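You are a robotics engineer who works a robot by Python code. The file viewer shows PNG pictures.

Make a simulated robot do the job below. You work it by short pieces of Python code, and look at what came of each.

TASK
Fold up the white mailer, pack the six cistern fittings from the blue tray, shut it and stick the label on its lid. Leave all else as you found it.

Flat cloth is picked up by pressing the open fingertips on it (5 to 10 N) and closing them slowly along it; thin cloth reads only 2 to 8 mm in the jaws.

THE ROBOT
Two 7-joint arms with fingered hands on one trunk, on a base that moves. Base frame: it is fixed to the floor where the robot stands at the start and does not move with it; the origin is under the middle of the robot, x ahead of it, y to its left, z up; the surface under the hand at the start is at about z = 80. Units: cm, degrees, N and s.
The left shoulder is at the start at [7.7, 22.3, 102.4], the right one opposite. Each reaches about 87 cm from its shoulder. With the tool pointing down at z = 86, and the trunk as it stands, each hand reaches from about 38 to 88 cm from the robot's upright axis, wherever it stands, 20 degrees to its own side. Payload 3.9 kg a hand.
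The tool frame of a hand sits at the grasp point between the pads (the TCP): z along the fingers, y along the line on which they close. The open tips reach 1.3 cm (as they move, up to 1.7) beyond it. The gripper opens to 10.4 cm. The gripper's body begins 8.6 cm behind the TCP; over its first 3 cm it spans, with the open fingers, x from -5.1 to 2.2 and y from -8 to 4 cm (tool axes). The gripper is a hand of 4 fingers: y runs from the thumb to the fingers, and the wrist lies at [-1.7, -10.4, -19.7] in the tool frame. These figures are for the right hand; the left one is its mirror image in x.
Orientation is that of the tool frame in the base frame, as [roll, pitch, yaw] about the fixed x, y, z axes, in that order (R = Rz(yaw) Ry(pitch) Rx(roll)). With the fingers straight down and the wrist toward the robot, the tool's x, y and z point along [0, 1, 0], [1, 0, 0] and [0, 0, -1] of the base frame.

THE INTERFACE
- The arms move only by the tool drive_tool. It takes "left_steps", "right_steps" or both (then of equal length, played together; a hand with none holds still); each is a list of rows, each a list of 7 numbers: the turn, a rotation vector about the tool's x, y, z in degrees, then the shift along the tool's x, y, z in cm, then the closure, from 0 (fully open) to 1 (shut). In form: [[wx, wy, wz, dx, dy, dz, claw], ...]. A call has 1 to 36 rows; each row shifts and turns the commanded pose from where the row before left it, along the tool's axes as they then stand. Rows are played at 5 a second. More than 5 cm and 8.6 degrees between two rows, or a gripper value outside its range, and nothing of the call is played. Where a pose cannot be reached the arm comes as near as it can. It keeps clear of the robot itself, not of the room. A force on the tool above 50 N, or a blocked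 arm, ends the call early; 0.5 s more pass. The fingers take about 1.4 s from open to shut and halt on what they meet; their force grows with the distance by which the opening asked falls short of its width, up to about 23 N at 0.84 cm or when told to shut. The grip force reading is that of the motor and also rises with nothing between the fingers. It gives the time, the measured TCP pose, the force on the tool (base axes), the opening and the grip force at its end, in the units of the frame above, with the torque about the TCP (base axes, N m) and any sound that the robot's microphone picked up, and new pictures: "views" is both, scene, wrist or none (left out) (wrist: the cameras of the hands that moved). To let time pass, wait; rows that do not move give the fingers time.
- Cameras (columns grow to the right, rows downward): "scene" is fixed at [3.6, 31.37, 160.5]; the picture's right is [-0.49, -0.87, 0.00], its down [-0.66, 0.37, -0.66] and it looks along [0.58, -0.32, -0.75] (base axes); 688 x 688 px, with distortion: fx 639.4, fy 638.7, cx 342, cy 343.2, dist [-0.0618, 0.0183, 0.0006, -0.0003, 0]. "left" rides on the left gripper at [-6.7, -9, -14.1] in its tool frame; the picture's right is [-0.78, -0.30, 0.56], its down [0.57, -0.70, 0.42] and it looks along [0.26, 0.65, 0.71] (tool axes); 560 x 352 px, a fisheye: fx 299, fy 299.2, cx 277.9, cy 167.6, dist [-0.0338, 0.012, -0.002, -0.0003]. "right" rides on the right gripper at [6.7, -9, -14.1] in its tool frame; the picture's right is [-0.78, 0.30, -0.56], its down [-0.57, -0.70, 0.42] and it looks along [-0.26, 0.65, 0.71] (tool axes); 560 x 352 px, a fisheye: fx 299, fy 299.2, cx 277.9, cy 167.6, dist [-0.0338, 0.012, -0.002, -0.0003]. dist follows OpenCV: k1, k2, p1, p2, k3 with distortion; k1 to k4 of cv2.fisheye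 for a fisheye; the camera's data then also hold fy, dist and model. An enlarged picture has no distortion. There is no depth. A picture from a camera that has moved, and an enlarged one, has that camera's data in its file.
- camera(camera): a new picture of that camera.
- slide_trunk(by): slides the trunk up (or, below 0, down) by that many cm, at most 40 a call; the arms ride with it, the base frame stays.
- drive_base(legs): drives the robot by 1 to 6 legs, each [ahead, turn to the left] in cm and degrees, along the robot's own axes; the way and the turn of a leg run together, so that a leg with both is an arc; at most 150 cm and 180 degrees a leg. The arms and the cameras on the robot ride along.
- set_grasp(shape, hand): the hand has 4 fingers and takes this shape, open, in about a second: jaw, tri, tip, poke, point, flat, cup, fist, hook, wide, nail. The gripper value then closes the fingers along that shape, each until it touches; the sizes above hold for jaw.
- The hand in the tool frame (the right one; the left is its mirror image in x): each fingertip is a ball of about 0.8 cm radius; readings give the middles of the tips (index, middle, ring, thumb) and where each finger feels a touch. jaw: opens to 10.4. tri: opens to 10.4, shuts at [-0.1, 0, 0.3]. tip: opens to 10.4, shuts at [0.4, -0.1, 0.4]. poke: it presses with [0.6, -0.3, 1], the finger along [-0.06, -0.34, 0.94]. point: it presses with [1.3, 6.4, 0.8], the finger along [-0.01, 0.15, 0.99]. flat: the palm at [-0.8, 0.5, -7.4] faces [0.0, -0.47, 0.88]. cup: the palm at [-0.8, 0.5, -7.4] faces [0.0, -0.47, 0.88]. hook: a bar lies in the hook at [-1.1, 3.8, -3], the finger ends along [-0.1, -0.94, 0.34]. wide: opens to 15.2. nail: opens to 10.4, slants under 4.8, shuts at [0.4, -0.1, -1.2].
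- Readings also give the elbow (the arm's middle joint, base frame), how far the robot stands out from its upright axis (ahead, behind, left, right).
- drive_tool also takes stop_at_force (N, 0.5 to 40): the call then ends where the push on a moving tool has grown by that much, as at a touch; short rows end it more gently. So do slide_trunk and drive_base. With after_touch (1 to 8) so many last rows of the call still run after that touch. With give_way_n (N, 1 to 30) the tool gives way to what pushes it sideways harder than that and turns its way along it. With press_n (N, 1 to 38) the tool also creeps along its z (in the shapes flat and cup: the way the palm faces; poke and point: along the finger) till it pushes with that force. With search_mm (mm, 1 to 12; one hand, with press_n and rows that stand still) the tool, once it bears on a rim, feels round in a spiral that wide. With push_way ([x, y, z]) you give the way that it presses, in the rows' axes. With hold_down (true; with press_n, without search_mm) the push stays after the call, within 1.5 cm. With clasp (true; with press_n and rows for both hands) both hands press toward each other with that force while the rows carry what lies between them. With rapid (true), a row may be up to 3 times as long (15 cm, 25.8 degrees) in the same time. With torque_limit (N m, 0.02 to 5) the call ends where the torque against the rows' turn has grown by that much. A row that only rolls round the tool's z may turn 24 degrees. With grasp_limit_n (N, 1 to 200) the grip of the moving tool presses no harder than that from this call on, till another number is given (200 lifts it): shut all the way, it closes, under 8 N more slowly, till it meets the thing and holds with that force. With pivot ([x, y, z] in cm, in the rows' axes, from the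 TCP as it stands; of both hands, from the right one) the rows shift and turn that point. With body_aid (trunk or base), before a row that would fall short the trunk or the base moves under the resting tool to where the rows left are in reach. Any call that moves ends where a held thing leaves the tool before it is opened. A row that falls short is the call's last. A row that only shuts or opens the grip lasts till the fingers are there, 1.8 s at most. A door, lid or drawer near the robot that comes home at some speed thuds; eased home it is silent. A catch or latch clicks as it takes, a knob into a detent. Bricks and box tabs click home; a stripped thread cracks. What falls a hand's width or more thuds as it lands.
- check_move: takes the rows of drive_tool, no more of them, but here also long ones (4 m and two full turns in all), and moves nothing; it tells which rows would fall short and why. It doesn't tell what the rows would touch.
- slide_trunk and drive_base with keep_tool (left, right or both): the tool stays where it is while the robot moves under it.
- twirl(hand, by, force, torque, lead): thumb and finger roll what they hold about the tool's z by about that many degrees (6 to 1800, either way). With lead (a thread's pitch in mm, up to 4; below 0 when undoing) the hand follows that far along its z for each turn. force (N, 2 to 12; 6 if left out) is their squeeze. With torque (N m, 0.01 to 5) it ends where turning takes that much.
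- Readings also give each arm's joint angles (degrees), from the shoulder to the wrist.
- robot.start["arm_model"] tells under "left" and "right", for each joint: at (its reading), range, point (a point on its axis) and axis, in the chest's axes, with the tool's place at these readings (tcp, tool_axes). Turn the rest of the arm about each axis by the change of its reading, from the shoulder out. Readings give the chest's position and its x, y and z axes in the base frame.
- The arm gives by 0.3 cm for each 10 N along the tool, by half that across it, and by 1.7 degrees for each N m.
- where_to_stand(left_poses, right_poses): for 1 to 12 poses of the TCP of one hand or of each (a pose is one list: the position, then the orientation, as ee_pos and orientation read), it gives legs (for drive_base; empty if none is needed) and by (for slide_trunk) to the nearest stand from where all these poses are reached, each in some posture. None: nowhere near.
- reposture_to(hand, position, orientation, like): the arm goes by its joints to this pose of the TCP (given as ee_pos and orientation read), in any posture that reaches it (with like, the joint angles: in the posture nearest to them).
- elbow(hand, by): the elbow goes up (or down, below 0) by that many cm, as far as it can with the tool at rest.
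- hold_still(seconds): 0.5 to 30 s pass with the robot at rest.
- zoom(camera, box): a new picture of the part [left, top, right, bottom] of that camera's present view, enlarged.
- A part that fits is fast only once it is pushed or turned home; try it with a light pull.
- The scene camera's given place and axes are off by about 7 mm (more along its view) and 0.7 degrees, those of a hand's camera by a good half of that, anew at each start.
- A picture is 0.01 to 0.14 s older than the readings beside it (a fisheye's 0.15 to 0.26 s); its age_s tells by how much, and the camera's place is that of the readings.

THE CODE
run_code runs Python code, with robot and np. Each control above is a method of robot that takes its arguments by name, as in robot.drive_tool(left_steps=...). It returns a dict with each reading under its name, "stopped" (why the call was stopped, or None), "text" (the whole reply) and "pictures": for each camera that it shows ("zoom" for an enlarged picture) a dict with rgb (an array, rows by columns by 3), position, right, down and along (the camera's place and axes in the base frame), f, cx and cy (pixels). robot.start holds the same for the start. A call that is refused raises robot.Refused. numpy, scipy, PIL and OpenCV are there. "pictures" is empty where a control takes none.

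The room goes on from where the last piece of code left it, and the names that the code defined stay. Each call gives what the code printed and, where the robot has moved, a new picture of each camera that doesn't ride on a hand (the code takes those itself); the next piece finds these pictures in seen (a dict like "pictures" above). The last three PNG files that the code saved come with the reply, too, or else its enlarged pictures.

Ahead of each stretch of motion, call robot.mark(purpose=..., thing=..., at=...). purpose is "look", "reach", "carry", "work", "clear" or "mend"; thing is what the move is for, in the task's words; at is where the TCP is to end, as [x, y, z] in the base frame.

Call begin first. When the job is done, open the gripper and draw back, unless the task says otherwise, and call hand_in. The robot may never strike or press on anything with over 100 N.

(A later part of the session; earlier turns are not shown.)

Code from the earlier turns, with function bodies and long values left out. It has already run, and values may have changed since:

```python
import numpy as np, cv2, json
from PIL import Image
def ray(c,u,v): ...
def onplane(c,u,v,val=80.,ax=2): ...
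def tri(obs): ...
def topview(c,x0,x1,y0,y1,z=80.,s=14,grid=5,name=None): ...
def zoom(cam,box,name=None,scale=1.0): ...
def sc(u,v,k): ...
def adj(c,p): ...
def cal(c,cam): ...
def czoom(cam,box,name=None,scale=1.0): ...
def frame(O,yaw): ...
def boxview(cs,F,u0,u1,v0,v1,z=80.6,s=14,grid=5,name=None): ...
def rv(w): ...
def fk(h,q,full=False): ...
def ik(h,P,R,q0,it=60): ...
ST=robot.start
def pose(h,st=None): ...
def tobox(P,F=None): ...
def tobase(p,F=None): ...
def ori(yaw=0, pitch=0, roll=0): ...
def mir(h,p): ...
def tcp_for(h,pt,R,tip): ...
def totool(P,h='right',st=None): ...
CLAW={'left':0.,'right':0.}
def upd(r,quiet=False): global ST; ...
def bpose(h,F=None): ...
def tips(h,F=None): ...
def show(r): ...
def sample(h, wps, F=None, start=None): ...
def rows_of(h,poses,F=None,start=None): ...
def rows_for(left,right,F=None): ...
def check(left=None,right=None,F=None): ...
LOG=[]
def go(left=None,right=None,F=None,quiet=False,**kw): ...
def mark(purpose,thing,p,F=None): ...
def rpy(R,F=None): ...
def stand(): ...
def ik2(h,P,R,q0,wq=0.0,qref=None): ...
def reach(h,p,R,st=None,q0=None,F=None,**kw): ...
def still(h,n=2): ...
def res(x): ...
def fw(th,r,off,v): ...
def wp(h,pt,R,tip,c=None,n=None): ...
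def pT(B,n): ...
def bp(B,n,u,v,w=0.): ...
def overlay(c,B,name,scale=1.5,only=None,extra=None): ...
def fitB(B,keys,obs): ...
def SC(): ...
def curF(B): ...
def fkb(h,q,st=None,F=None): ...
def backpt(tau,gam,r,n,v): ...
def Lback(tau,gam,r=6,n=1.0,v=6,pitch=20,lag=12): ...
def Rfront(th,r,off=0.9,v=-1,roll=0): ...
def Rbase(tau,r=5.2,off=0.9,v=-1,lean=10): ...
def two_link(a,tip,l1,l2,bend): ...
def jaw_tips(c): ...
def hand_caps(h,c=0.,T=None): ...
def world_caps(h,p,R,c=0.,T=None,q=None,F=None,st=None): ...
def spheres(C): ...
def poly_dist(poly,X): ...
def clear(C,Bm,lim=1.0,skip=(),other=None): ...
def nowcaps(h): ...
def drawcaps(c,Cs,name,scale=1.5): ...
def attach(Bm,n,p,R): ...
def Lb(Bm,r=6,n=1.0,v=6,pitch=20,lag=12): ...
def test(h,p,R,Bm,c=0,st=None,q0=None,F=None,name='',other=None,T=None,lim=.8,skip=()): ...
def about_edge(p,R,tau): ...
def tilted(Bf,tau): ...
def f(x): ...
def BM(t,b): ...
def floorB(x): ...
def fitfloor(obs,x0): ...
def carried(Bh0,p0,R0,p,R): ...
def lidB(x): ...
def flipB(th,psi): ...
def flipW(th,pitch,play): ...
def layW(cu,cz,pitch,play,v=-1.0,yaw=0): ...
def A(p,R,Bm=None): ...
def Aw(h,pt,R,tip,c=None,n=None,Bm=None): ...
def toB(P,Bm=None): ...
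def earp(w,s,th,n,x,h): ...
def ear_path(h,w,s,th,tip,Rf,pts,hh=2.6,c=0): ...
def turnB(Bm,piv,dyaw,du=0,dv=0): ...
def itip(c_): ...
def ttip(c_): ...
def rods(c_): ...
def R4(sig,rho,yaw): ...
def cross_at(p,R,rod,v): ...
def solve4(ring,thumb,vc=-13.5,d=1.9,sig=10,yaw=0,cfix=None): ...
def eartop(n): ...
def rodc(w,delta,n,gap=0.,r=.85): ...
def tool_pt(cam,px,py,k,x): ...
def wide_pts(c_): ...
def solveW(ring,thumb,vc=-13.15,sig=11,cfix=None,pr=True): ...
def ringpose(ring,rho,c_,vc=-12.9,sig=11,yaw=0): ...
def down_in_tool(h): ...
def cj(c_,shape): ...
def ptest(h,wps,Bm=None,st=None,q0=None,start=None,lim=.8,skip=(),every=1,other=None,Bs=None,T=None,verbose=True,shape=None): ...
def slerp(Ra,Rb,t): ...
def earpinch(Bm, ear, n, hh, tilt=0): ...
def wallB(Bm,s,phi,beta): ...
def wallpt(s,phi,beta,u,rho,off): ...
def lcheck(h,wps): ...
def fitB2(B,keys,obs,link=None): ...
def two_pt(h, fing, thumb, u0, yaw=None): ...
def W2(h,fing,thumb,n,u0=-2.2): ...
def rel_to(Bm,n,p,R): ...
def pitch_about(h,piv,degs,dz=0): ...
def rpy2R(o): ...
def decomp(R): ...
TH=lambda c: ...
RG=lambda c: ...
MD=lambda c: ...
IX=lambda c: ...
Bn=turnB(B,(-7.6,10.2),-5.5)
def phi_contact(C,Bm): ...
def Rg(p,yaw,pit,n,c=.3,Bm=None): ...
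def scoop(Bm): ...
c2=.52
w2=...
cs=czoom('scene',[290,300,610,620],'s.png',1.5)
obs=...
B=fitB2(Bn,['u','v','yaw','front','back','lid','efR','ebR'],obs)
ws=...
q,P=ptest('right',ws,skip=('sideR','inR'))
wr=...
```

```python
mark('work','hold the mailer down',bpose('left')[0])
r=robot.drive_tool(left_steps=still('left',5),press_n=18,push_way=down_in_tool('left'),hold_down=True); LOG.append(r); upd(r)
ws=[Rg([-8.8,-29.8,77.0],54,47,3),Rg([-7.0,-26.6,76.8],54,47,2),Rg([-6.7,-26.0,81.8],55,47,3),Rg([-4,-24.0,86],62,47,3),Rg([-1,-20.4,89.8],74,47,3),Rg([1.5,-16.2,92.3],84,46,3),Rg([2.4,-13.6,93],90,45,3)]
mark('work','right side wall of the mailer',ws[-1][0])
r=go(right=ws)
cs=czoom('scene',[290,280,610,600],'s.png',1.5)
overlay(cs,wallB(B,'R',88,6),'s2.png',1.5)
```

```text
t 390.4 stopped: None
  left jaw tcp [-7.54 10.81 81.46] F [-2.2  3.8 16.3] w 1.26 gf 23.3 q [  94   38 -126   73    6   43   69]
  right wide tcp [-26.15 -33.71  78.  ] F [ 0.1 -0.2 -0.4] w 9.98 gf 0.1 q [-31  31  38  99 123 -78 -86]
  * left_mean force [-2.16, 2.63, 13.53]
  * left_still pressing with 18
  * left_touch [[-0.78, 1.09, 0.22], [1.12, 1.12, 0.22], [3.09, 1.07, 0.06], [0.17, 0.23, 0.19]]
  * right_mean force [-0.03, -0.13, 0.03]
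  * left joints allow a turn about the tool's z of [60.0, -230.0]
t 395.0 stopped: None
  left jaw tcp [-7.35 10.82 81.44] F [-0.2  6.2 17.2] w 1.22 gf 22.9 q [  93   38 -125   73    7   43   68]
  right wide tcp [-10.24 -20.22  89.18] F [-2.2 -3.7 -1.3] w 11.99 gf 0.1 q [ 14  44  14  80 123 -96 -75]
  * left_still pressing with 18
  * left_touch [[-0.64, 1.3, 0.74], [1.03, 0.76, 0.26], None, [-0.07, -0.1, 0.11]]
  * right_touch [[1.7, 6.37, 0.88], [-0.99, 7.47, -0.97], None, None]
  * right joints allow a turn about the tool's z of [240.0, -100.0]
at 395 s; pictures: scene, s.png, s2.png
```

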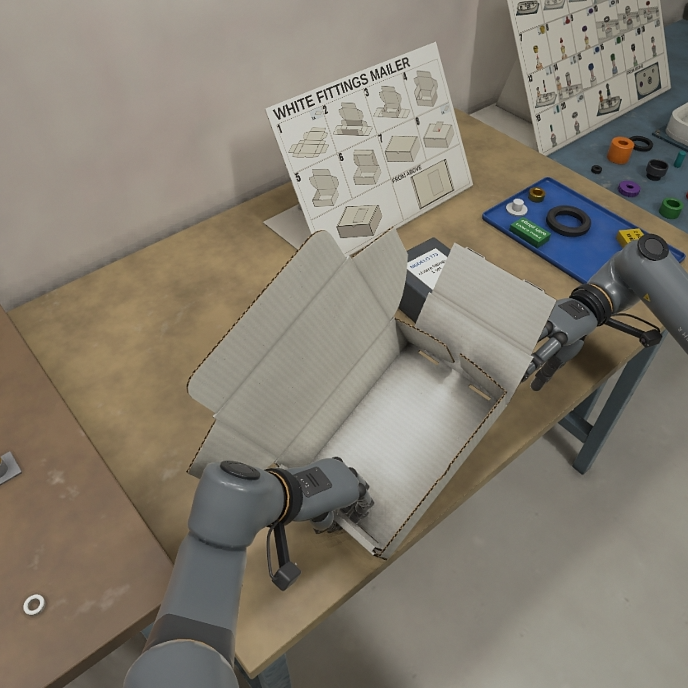

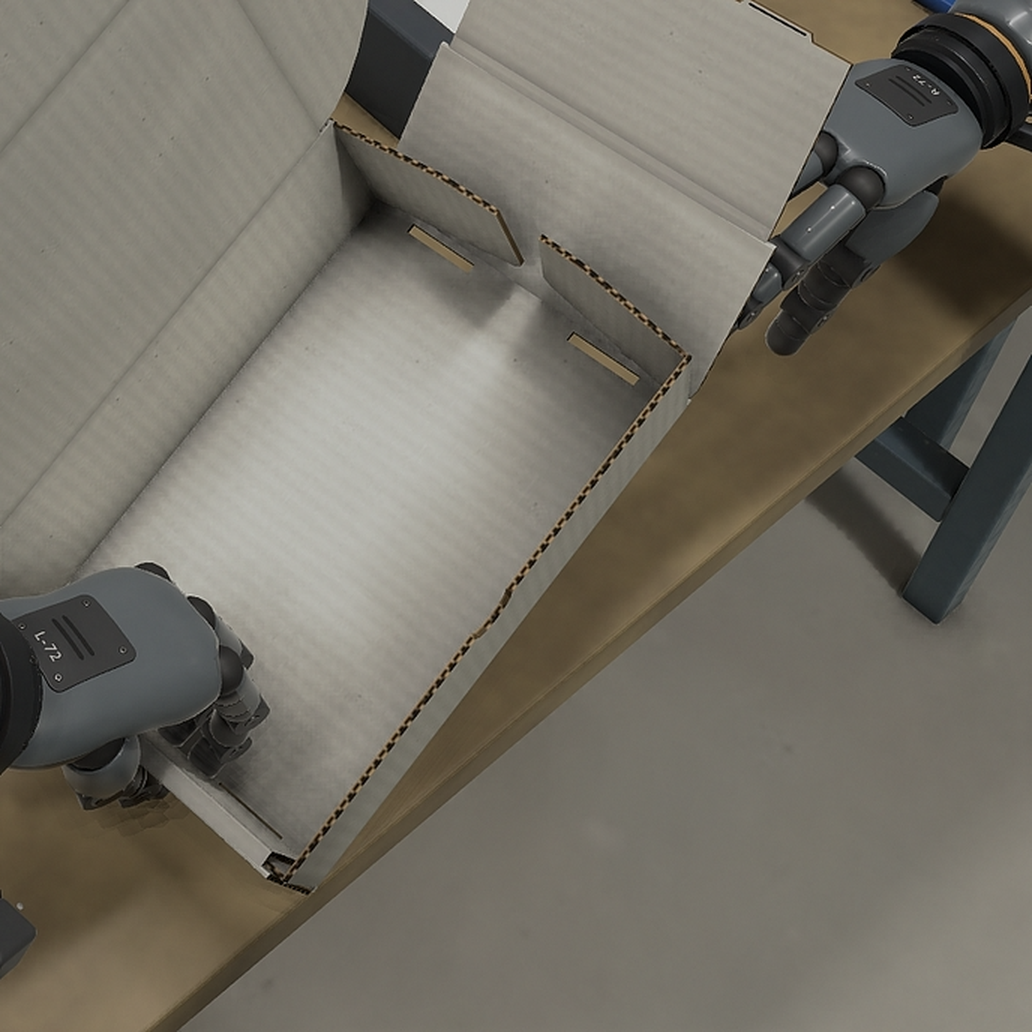

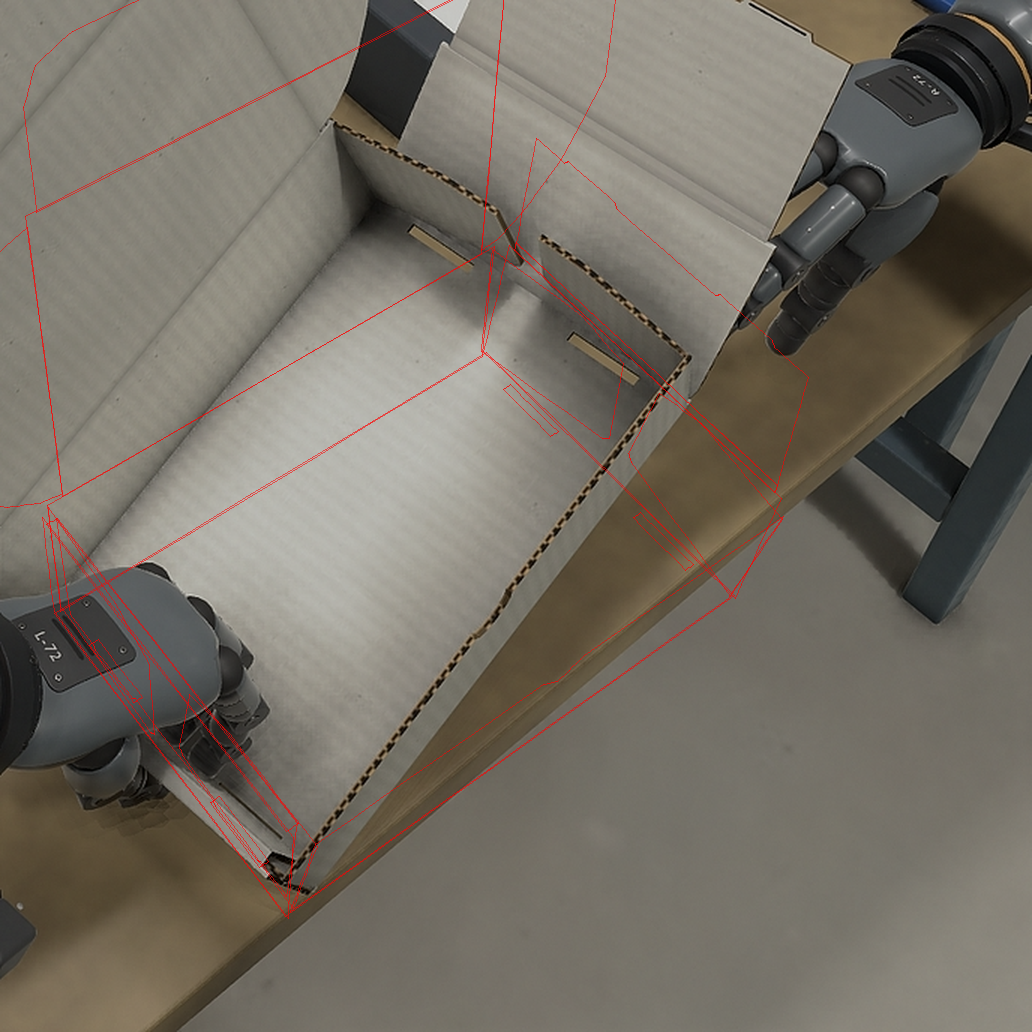

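```python
obs=[(cs,1.5,'base',6.22,-11.95,408,233),(cs,1.5,'base',2.8,-11.95,467,273),(cs,1.5,'base',-2.8,-11.95,567,340),(cs,1.5,'base',-6.22,-11.95,633,386),
     (cs,1.5,'sideL',-8.55,12.8,310,893),(cs,1.5,'front',-16.28,-12.5,689,357),(cs,1.5,'front',-16.28,12.5,285,880),
     (cs,1.5,'back',16.2,-12.5,332,121),(cs,1.5,'sideR',-8.55,-20.7,776,249),(cs,1.5,'sideR',8.55,-20.7,443,42),(cs,1.5,'inR',-7.88,-28.93,852,64),(cs,1.5,'sideR',-8.55,-12.8,691,403),
     (cs,1.5,'efR',-14.5,-20.45,541,236),(cs,1.5,'ebR',14.5,-20.45,498,208)]
Bt=fitB2({**B,'roll':-20,'z':4,'sideR':30,'betaR':5},['u','v','z','yaw','roll','pitch','sideR','betaR','efR','ebR'],obs)
overlay(cs,Bt,'s2.png',1.5)
print(ST['left_torque'],ST['right_torque'],ST['left_fingertips'],ST['right_fingertips'])
for h in ('left','right'):
    p,R=rel_to(Bt,'base',*bpose(h)); print(h,np.round(p,2),np.round(decomp(R),1),[np.round(p+R@np.array(t),1) for t in ST[h+'_fingertips']])
cl=cal(robot.camera(camera='left')['pictures']['left'],'left'); cr=cal(robot.camera(camera='right')['pictures']['right'],'right')
Image.fromarray(cl['rgb']).resize((1120,704),Image.LANCZOS).save('l.png'); Image.fromarray(cr['rgb']).resize((1120,704),Image.LANCZOS).save('r.png')
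```

```text
{'u': -5.25, 'v': -1.11, 'z': 5.51, 'yaw': 6.29, 'roll': -24.47, 'pitch': 0.32, 'sideR': 39.18, 'betaR': 3.13, 'efR': 82.42, 'ebR': 82.08} res [0.9 0.6 1.4 0.3 1.2 0.6 1.2 0.3 0.9 0.3 0.2 0.3 0.5 0.2]
[-0.79, -0.03, 0.16] [0.18, 0.02, 0.04] [[-0.77, 1.48, 0.23], [1.06, 1.35, 0.27], [3.09, 1.17, -0.04], [-0.16, -0.66, 0.21]] [[1.19, 5.6, 0.41], [-1.04, 6.1, 0.31], [-3.49, 6.13, 0.0], [0.03, -6.21, -0.01]]
left [-0.79 12.74  1.18] [-99.5 -15.3  -3.4] [array([-1.8, 11.5,  0.6]), array([ 0. , 11.4,  0.5]), array([ 2. , 11.1,  0.7]), array([-0.8, 13.5,  1.2])]
right [ -7.03 -18.25  -4.46] [-279.8   69.5    4.2] [array([ -7.4, -15.8,   0.7]), array([ -5.2, -16.1,   1.1]), array([ -2.8, -16.8,   1. ]), array([ -7.9, -20.3, -10.3])]
at 395 s; pictures: s2.png, l.png, r.png
```

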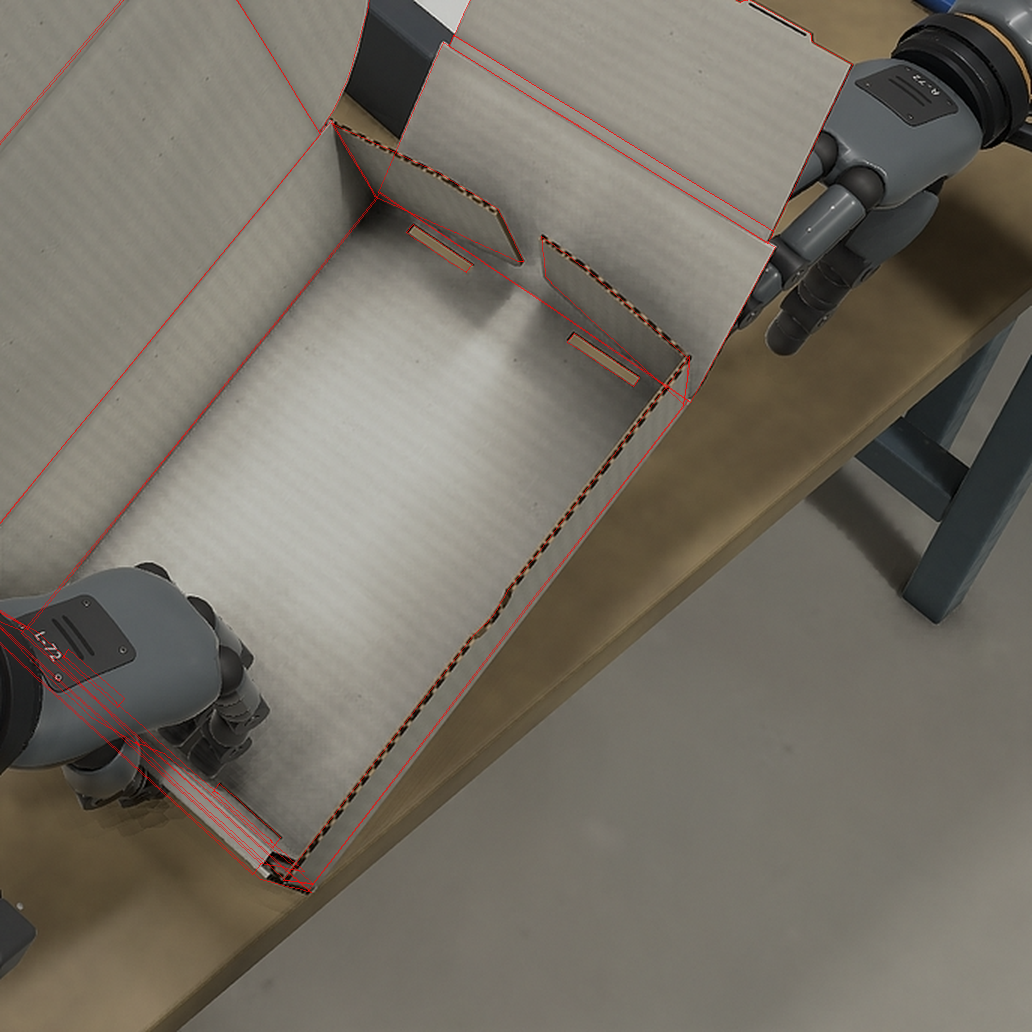

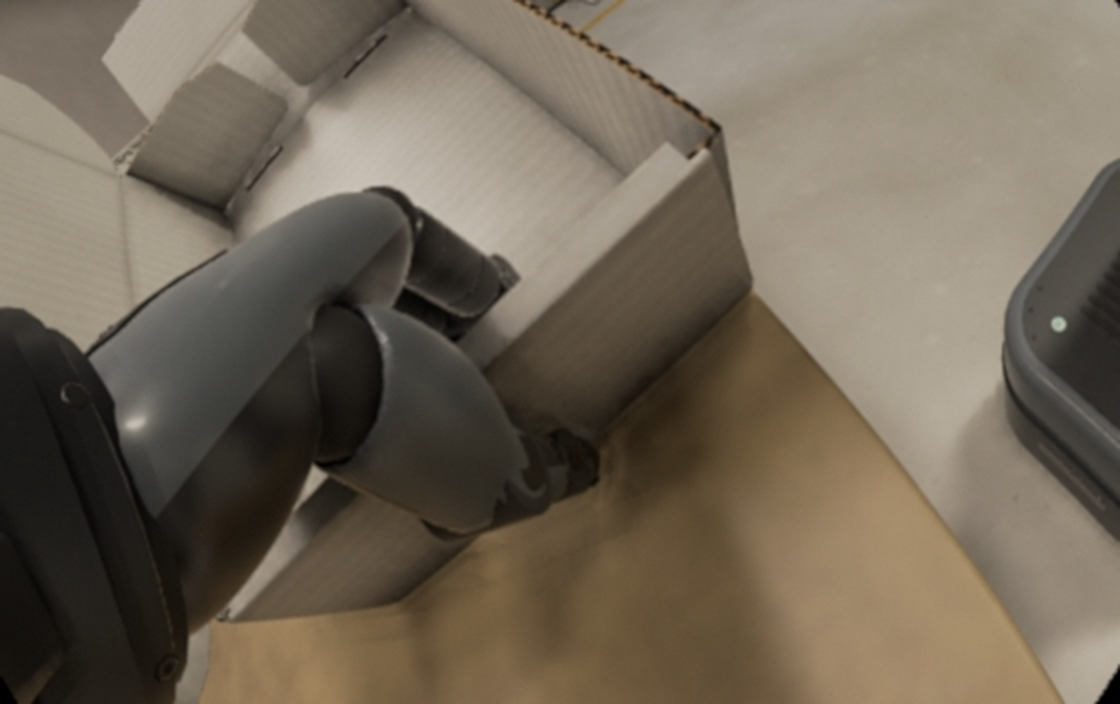

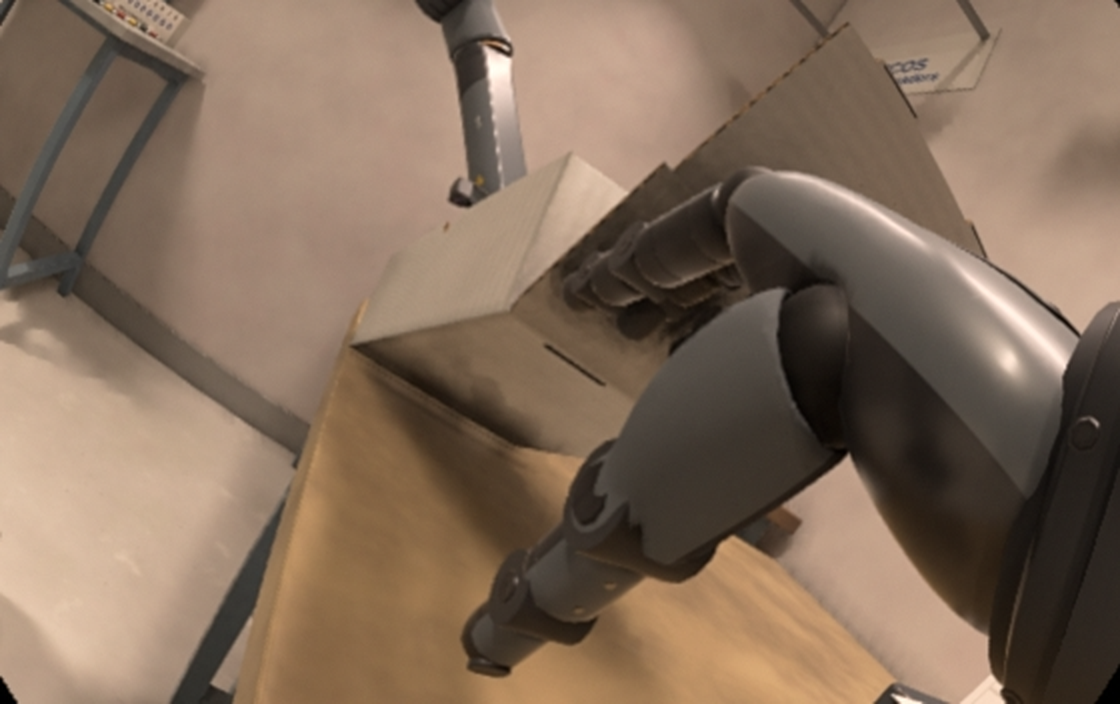

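```python
Rn,t=pT(Bt,'base'); edge=t+Rn@np.array([0,12.9,0])
Bf={**Bt,'roll':0,'pitch':0,'z':0}; Rn2,t2=pT(Bf,'base'); e2=t2+Rn2@np.array([0,12.9,0]); Bf['u']+=edge[0]-e2[0]; Bf['v']+=edge[1]-e2[1]; Bf['sideR']=88; print(Bf['u'],Bf['v'])
prel,Rrel=rel_to(Bt,'base',*bpose('left'))
pe,Re=attach(Bf,'base',prel+[0,0,.15],ori(-93,-17,0))
wl=[(pe,Re,1,9),(pe,Re,1,2)]
q,P=ptest('left',wl,Bm=Bf,T=ST['left_fingertips'],every=2,lim=.3)
check(left=wl)
pw=slerp(bpose('left')[1],Re,.7).T@np.array([0,0,-1.])
mark('mend','lay the mailer flat again',pe)
r=go(left=wl,press_n=15,push_way=[float(x) for x in pw],hold_down=True)
print(ST['left_torque'],ST['right_torque'])
cs=czoom('scene',[290,280,610,600],'s.png',1.5)
overlay(cs,Bf,'s2.png',1.5)
```

```text
-5.119825449775505 -2.264928793912161
0 [-7.4 10.8 81.4] [  83   41 -107   68  -19   46   85] dq26  | idxT/inL:-0.5 midT/inL:-0.3 idxT/efL:-0.3 ringT/inL:-0.2 idxT/sideL:0.1 thT/sideL:0.1 idx1/inL:0.1 midT/efL:0.2 idx2/inL:0.2 midT/sideL:0.3 thT/table:0.3
2 [-7.3 10.7 81.4] [ 77  39 -93  66 -43  51 102] dq10  | idxT/inL:-0.3 midT/inL:-0.2 idxT/efL:-0.1 ringT/inL:-0.1 thT/sideL:-0.0 midT/base:0.2 idxT/base:0.2 idxT/sideL:0.2
4 [-7.3 10.5 81.5] [ 78  36 -90  64 -57  54 114] dq6  | idxT/inL:-0.2 midT/inL:-0.1 thT/sideL:-0.1 ringT/inL:-0.1 midT/base:-0.0 idxT/base:0.0 idxT/efL:0.0 midT/table:0.2 idxT/table:0.2 thT/efL:0.2 th2/sideL:0.2
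6 [-7.3 10.4 81.5] [ 80  33 -89  62 -65  58 123] dq4  | th1/sideL:-0.5 thT/sideL:-0.3 th2/sideL:-0.2 midT/base:-0.2 idxT/base:-0.2 midT/inL:-0.1 idxT/inL:-0.1 ringT/inL:-0.1 midT/table:0.0 idxT/table:0.0 thT/efL:0.1 th1/inL:0.1 ringT/base:0.2 idxT/efL:0.2 th2/efL:0.3 thT/inL:0.3
8 [-7.3 10.3 81.5] [ 81  32 -89  61 -68  60 126] dq1  | th1/sideL:-0.9 th2/sideL:-0.3 thT/sideL:-0.3 th1/inL:-0.3 midT/base:-0.2 idxT/base:-0.2 midT/inL:-0.1 ringT/inL:-0.1 idxT/inL:-0.1 midT/table:-0.0 idxT/table:-0.0 thT/efL:0.0 th2/efL:0.1 th1/efL:0.1 ringT/base:0.1 th2/inL:0.2 thT/inL:0.2 idxT/efL:0.2
10 [-7.3 10.3 81.5] [ 80  32 -88  61 -69  60 126] dq0  | th1/sideL:-0.9 th2/sideL:-0.3 thT/sideL:-0.3 th1/inL:-0.3 midT/base:-0.2 idxT/base:-0.2 midT/inL:-0.1 ringT/inL:-0.1 idxT/inL:-0.1 midT/table:-0.0 idxT/table:-0.0 thT/efL:0.0 th2/efL:0.1 th1/efL:0.1 ringT/base:0.1 th2/inL:0.2 thT/inL:0.2 idxT/efL:0.2
left 11 rows; max step 0.08 max turn 4.17
every row is in reach
left fingertips at the last pose, as now bent (base frame): [[37.3, 10.1, 79.8], [39.1, 10.7, 79.8], [41.0, 11.3, 80.2], [37.5, 12.2, 80.4]]
t 398.0 stopped: None
  left jaw tcp [-7.38  9.99 81.67] F [-1.9  2.4 16.9] w 1.22 gf 22.6 q [ 111   22 -142   72    2   38   96]
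  right wide tcp [-10.27 -20.12  89.11] F [-0.2 -1.6  1.6] w 10.82 gf 0.1 q [ 14  44  14  80 123 -96 -75]
  * left_mean force [-1.91, 2.0, 16.35]
  * left_still pressing with 15
  * left_touch [[-0.76, 1.24, 0.78], [1.13, 0.94, 0.37], [3.0, 0.71, 0.14], [0.09, -0.03, 0.1]]
  * right_mean force [0.4, -1.22, 0.46]
  * right_touch [[1.67, 6.66, 0.8], None, None, None]
  * left joints allow a turn about the tool's z of [40.0, -30.0]
[-1.11, -0.03, -0.04] [0.13, 0.01, 0.01]
at 398 s; pictures: scene, s.png, s2.png
```

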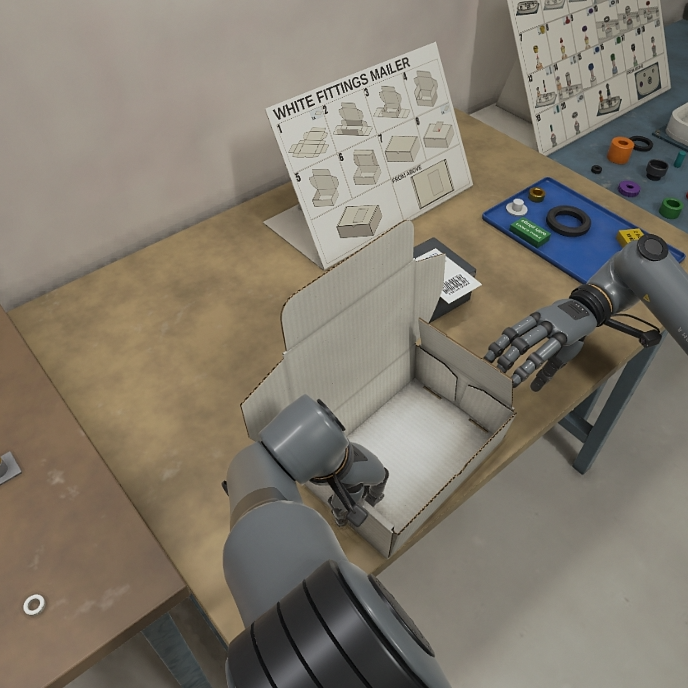

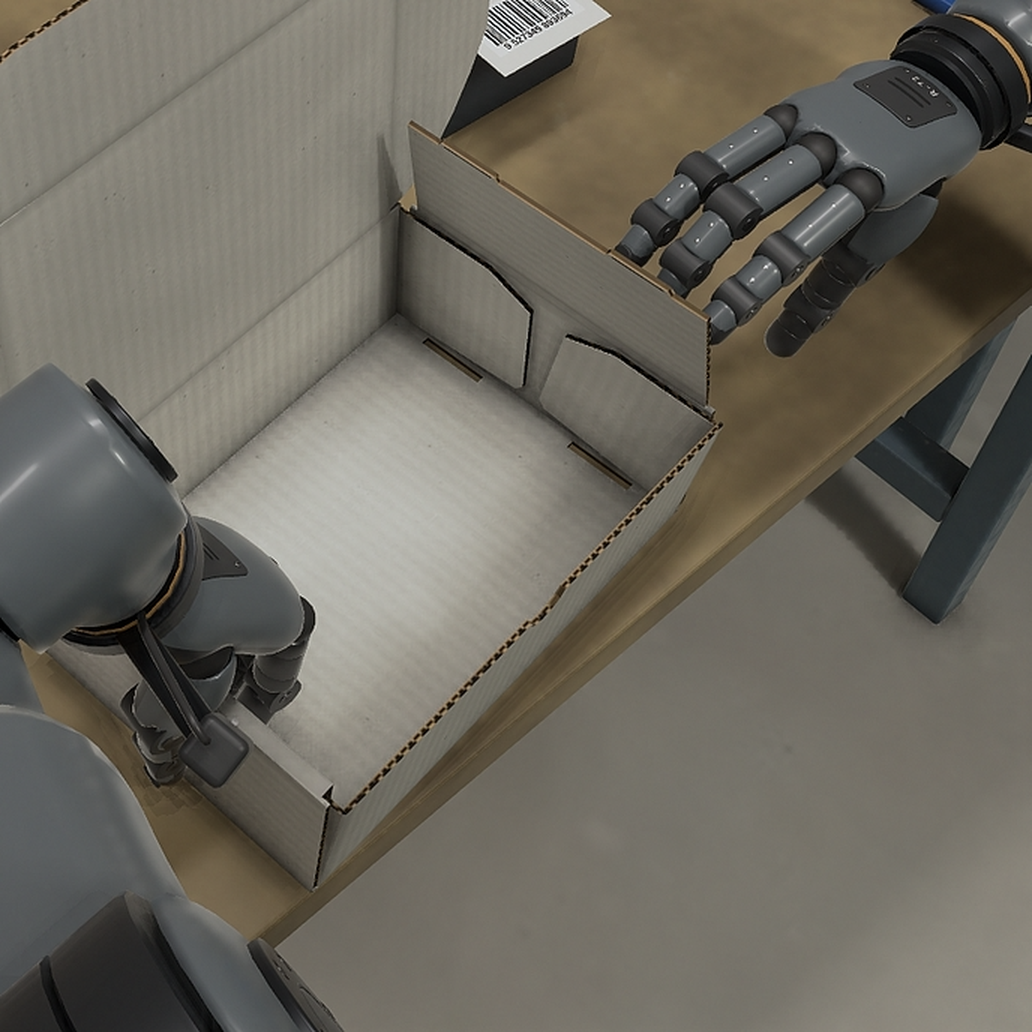

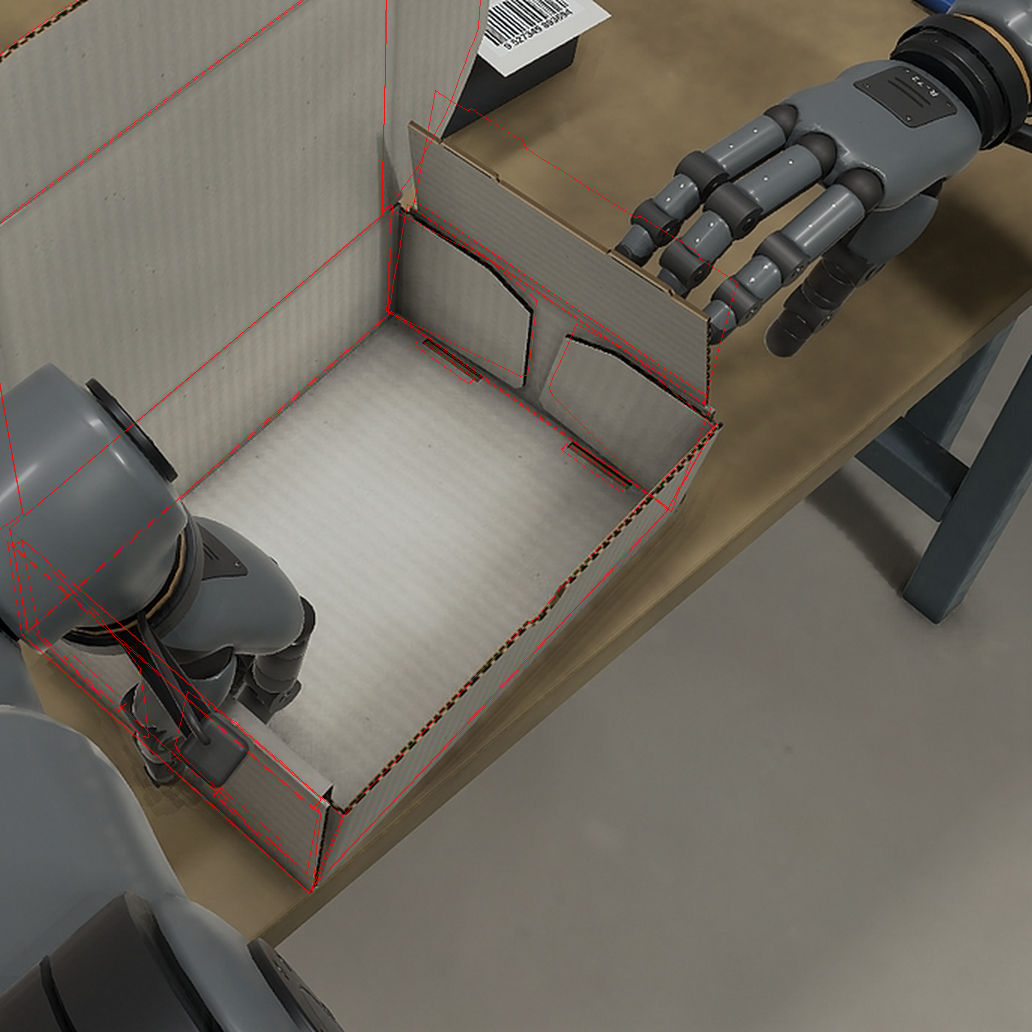

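```python
obs=[(cs,1.5,'base',6.22,-11.95,423,345),(cs,1.5,'base',2.8,-11.95,477,383),(cs,1.5,'base',-2.8,-11.95,568,448),(cs,1.5,'base',-6.22,-11.95,627,490),
     (cs,1.5,'sideL',-8.55,12.8,314,888),(cs,1.5,'front',-16.28,-12.5,720,427),(cs,1.5,'front',-16.28,12.5,342,811),
     (cs,1.5,'back',16.2,-12.5,399,205),(cs,1.5,'sideR',-8.55,-20.7,714,411),(cs,1.5,'inR',7.88,-28.93,410,123),(cs,1.5,'inR',-7.88,-28.93,709,320),
     (cs,1.5,'efR',-14.5,-20.45,568,336),(cs,1.5,'ebR',14.5,-20.45,532,311)]
Bt=fitB2({**Bf,'betaR':10},['u','v','z','yaw','roll','sideR','betaR','efR','ebR','front','back'],obs)
overlay(cs,Bt,'s2.png',1.5)
for h in ('left','right'):
    p,R=rel_to(Bt,'base',*bpose(h)); print(h,np.round(p,2),np.round(decomp(R),1),[np.round(p+R@np.array(t),1) for t in ST[h+'_fingertips']])
cr=czoom('right',[60,0,400,340],'r.png',1.8)
```

```text
{'u': -4.97, 'v': -2.84, 'z': -0.53, 'yaw': 5.54, 'roll': -0.53, 'sideR': 88.78, 'betaR': 17.71, 'efR': 89.75, 'ebR': 89.24, 'front': 84.17, 'back': 84.71} res [1.  0.4 0.6 0.8 0.3 1.  0.3 0.8 0.1 0.5 0.4 0.3 0.5]
left [-1.16 12.98  2.19] [-92.6 -16.8  -0.2] [array([-2. , 11.7,  1.5]), array([-0.1, 11.6,  1.6]), array([ 1.9, 11.6,  2. ]), array([-1.1, 13.7,  2.2])]
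right [ -6.95 -16.78   9.36] [-2.80e+02  4.57e+01  1.00e-01] [array([ -7.4, -12.4,  13.5]), array([ -5.1, -12.5,  13.5]), array([ -2.8, -13.2,  13.7]), array([ -7.7, -21. ,   5. ])]
at 398 s; pictures: s2.png, r.png
```

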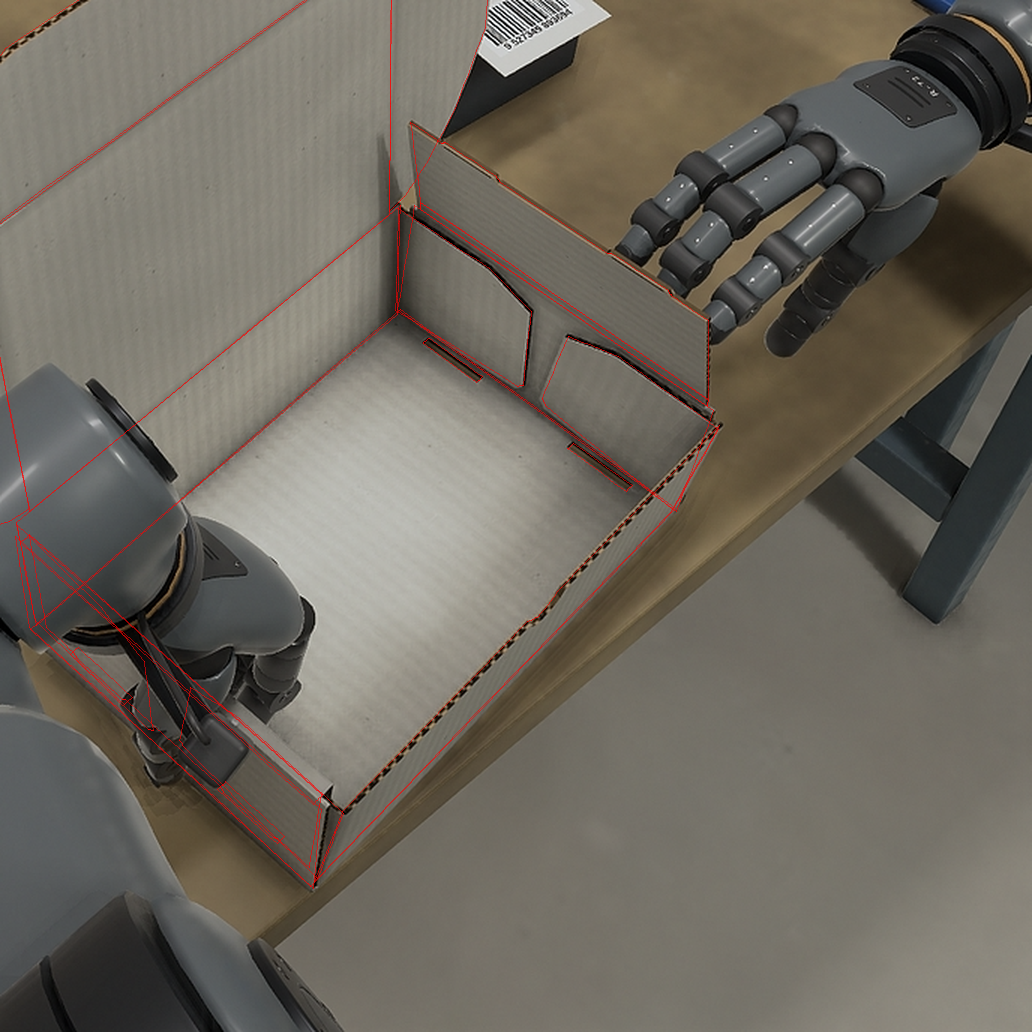

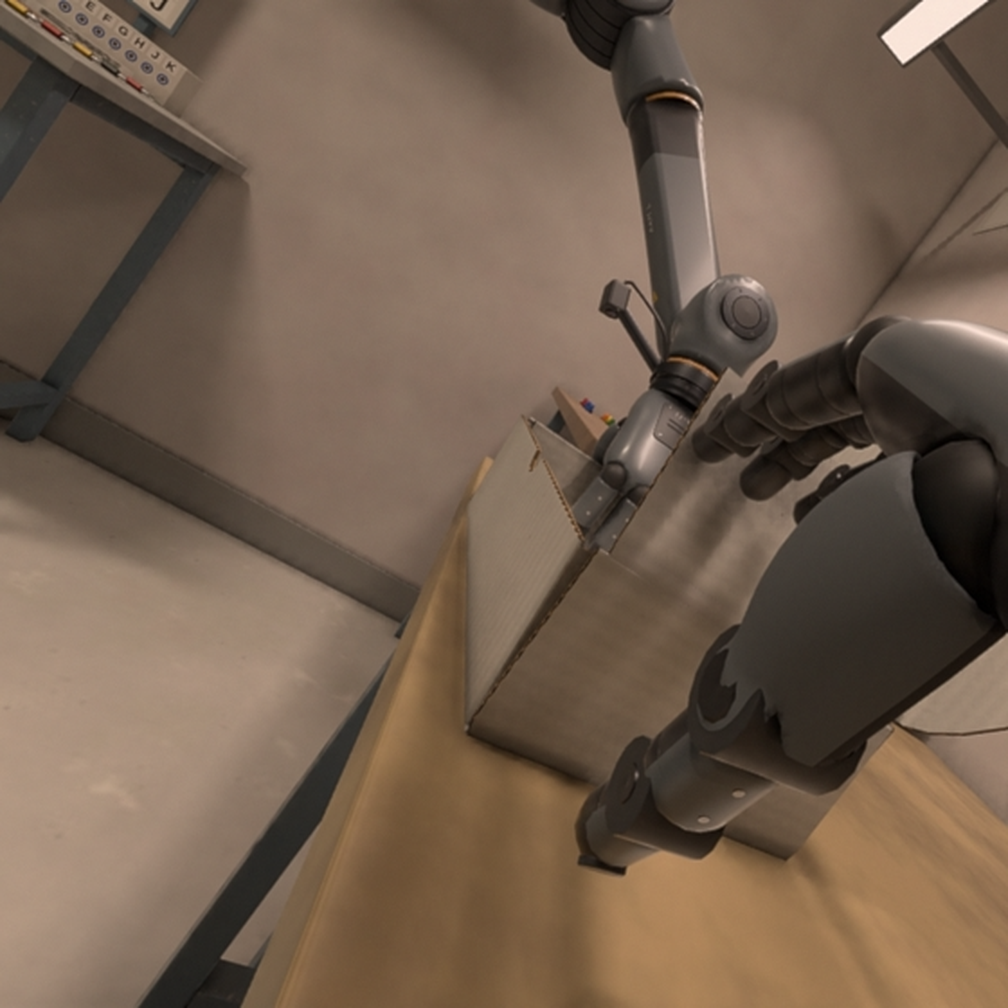

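```python
B=fitB2({**Bt,'z':0,'roll':0},['u','v','yaw','sideR','betaR','efR','ebR','front','back'],obs)
wr=[W2('right',(-10.4,93.9),(-16.6,85.0),4,u0=-4.4),W2('right',(-8.4,93.6),(-14.4,85.2),3,u0=-2.7),W2('right',(-6.8,92),(-14,85.2),2),W2('right',(-7,89.2),(-14,85.2),3),W2('right',(-7.2,86.8),(-14,85),2),W2('right',(-7.6,84.8),(-14,84.4),2)]
q2,P2=ptest('right',wr,skip=('inR','efR','ebR'),other=nowcaps('left'))
mark('work','right inner wall of the mailer',wr[-1][0])
r=go(right=wr)
print(ST['right_fingertips'],ST['left_torque'])
cs=czoom('scene',[290,280,610,600],'s.png',1.5)
```

```text
{'u': -5.15, 'v': -2.55, 'yaw': 5.59, 'sideR': 89.37, 'betaR': 17.74, 'efR': 90.1, 'ebR': 89.58, 'front': 84.3, 'back': 84.9} res [1.1 0.7 0.9 1.3 1.2 1.5 0.5 1.  0.3 0.8 0.4 0.2 0.4]
[-10.4  93.9] [-16.6  85. ] c 0.38 pitch 56
[-8.4 93.6] [-14.4  85.2] c 0.41 pitch 56
[-6.8 92. ] [-14.   85.2] c 0.44 pitch 45
[-7.  89.2] [-14.   85.2] c 0.57 pitch 31
[-7.2 86.8] [-14  85] c 0.64 pitch 16
[-7.6 84.8] [-14.   84.4] c 0.68 pitch 5
0 [ -9.7 -19.5  89.2] [ 17  48   9  75 129 -96 -78] dq6  | 
1 [ -8.8 -18.5  89.3] [ 22  47   5  68 132 -99 -81] dq8  | 
2 [ -7.8 -17.4  89.5] [  28   46    1   60  134 -103  -84] dq8  | 
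3 [ -7.  -16.4  89.5] [  31   45   -1   55  134 -105  -85] dq5  | 
4 [ -6.4 -15.6  89.5] [  33   44   -1   55  134 -104  -85] dq1  | 
5 [ -5.9 -14.8  89.5] [  34   43   -2   54  133 -103  -85] dq1  | 
6 [ -5.5 -14.2  89.5] [  34   43   -2   54  132 -103  -85] dq1  | thT/sideR:0.6
7 [ -5.3 -13.5  89.2] [  34   44   -4   58  130 -100  -84] dq4  | thT/sideR:0.2
8 [ -5.1 -13.1  88.7] [ 34  46  -8  63 128 -96 -83] dq5  | thT/sideR:0.2
9 [ -5.1 -13.1  88.3] [ 34  48 -10  66 126 -94 -82] dq3  | thT/sideR:0.3
10 [ -5.1 -13.2  87.8] [ 34  50 -12  68 125 -92 -81] dq3  | thT/sideR:0.3
11 [ -5.1 -13.2  87.3] [ 34  52 -15  71 123 -90 -80] dq3  | thT/sideR:0.2
12 [ -5.1 -13.2  86.7] [ 35  55 -19  76 120 -87 -77] dq4  | thT/sideR:0.2
13 [ -5.1 -13.2  86.1] [ 37  57 -25  80 116 -84 -74] dq5  | thT/sideR:0.2
14 [ -5.1 -13.3  85.4] [ 39  60 -29  83 113 -81 -72] dq5  | thT/sideR:0.2
15 [ -5.1 -13.4  84.8] [ 41  61 -34  85 111 -79 -69] dq5  | thT/sideR:0.2
t 401.7 stopped: None
  left jaw tcp [-7.37 10.02 81.62] F [-0.9  2.2 16.5] w 1.33 gf 23.3 q [ 111   22 -143   72    2   38   96]
  right wide tcp [ -4.91 -13.43  84.73] F [0.1 1.4 1.2] w 6.31 gf 4.9 q [ 33  46 -14  85  93 -93 -66]
  * left_still pressing with 15
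  * left_touch [[-0.8, 1.12, 0.6], [1.13, 0.91, 0.36], [3.02, 0.69, 0.09], [0.11, -0.21, 0.05]]
  * right_touch [[1.01, 3.76, 0.93], [-1.21, 3.74, 0.94], None, None]
  * right joints allow a turn about the tool's z of [160.0, -120.0]
[[1.09, 4.06, 0.44], [-1.1, 4.04, 0.34], [-3.29, 3.84, 0.04], [-0.06, -3.5, 0.38]] [-0.88, -0.12, 0.0]
at 402 s; pictures: scene, s.png
```

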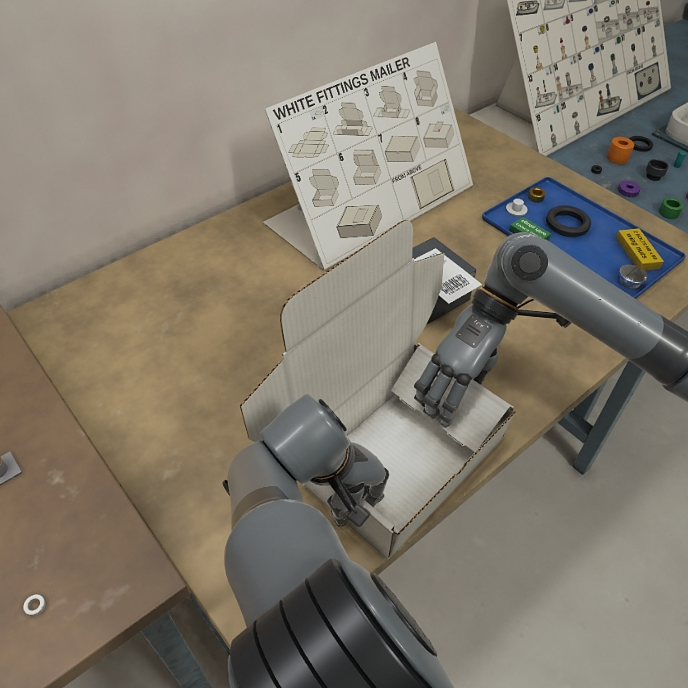

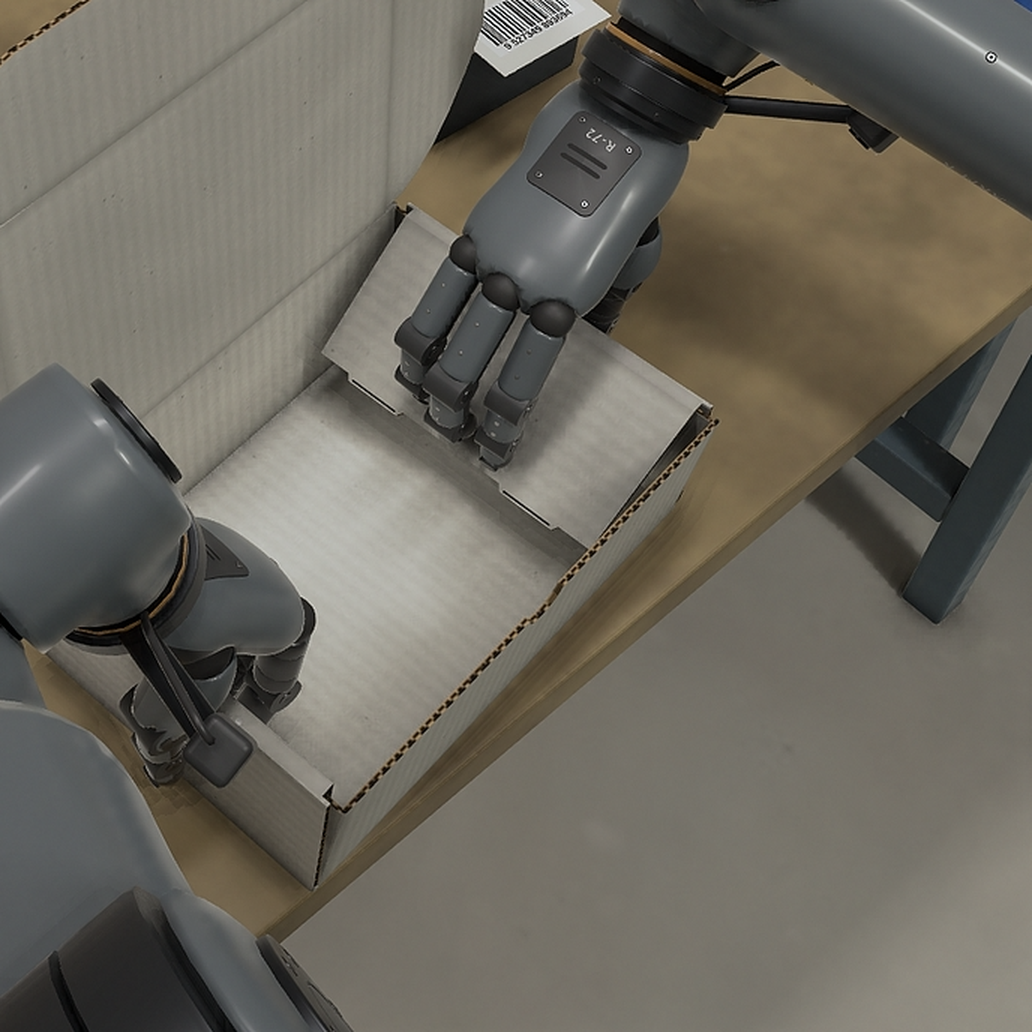

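```python
wr=[W2('right',(-8.8,84.1),(-14,83.7),2),W2('right',(-10.0,82.8),(-14,82.4),3),(*A([-1,-12.35,82.15],ori(90,6)),1,3),(*A([-1,-12.55,82.15],ori(90,6)),1,4)]
mark('work','right inner wall of the mailer',wr[-1][0])
r=go(right=wr)
print(ST['right_fingertips'],ST['left_torque'],CLAW)
cs=czoom('scene',[400,330,540,470],'s.png',1.5)
```

```text
[-8.8 84.1] [-14.   83.7] c 0.76 pitch 7
[-10.   82.8] [-14.   82.4] c 0.84 pitch 9
t 405.1 stopped: None
  left jaw tcp [-7.37 10.02 81.63] F [ 0.3  0.6 15.5] w 1.33 gf 22.9 q [ 111   22 -143   72    2   38   96]
  right wide tcp [ -4.89 -15.11  82.32] F [-2.1  3.1  4.4] w 2.47 gf 19.6 q [ 32  46 -14  81  93 -92 -71]
  * left_still pressing with 15
  * left_touch [[-0.79, 1.1, 0.57], [1.05, 0.88, 0.38], [2.99, 0.65, 0.09], [0.05, -0.11, -0.02]]
  * right_touch [[0.89, 1.67, 0.37], [-1.15, 1.61, 0.4], [-3.15, 1.62, 0.1], [0.15, -0.73, 0.17]]
  * right joints allow a turn about the tool's z of [200.0, -110.0]
[[0.89, 2.09, 0.24], [-1.13, 2.21, 0.41], [-3.07, 2.2, 0.03], [0.01, -1.28, 0.08]] [-0.92, -0.12, 0.02] {'left': 1.0, 'right': 1.0}
at 405 s; pictures: scene, s.png
```

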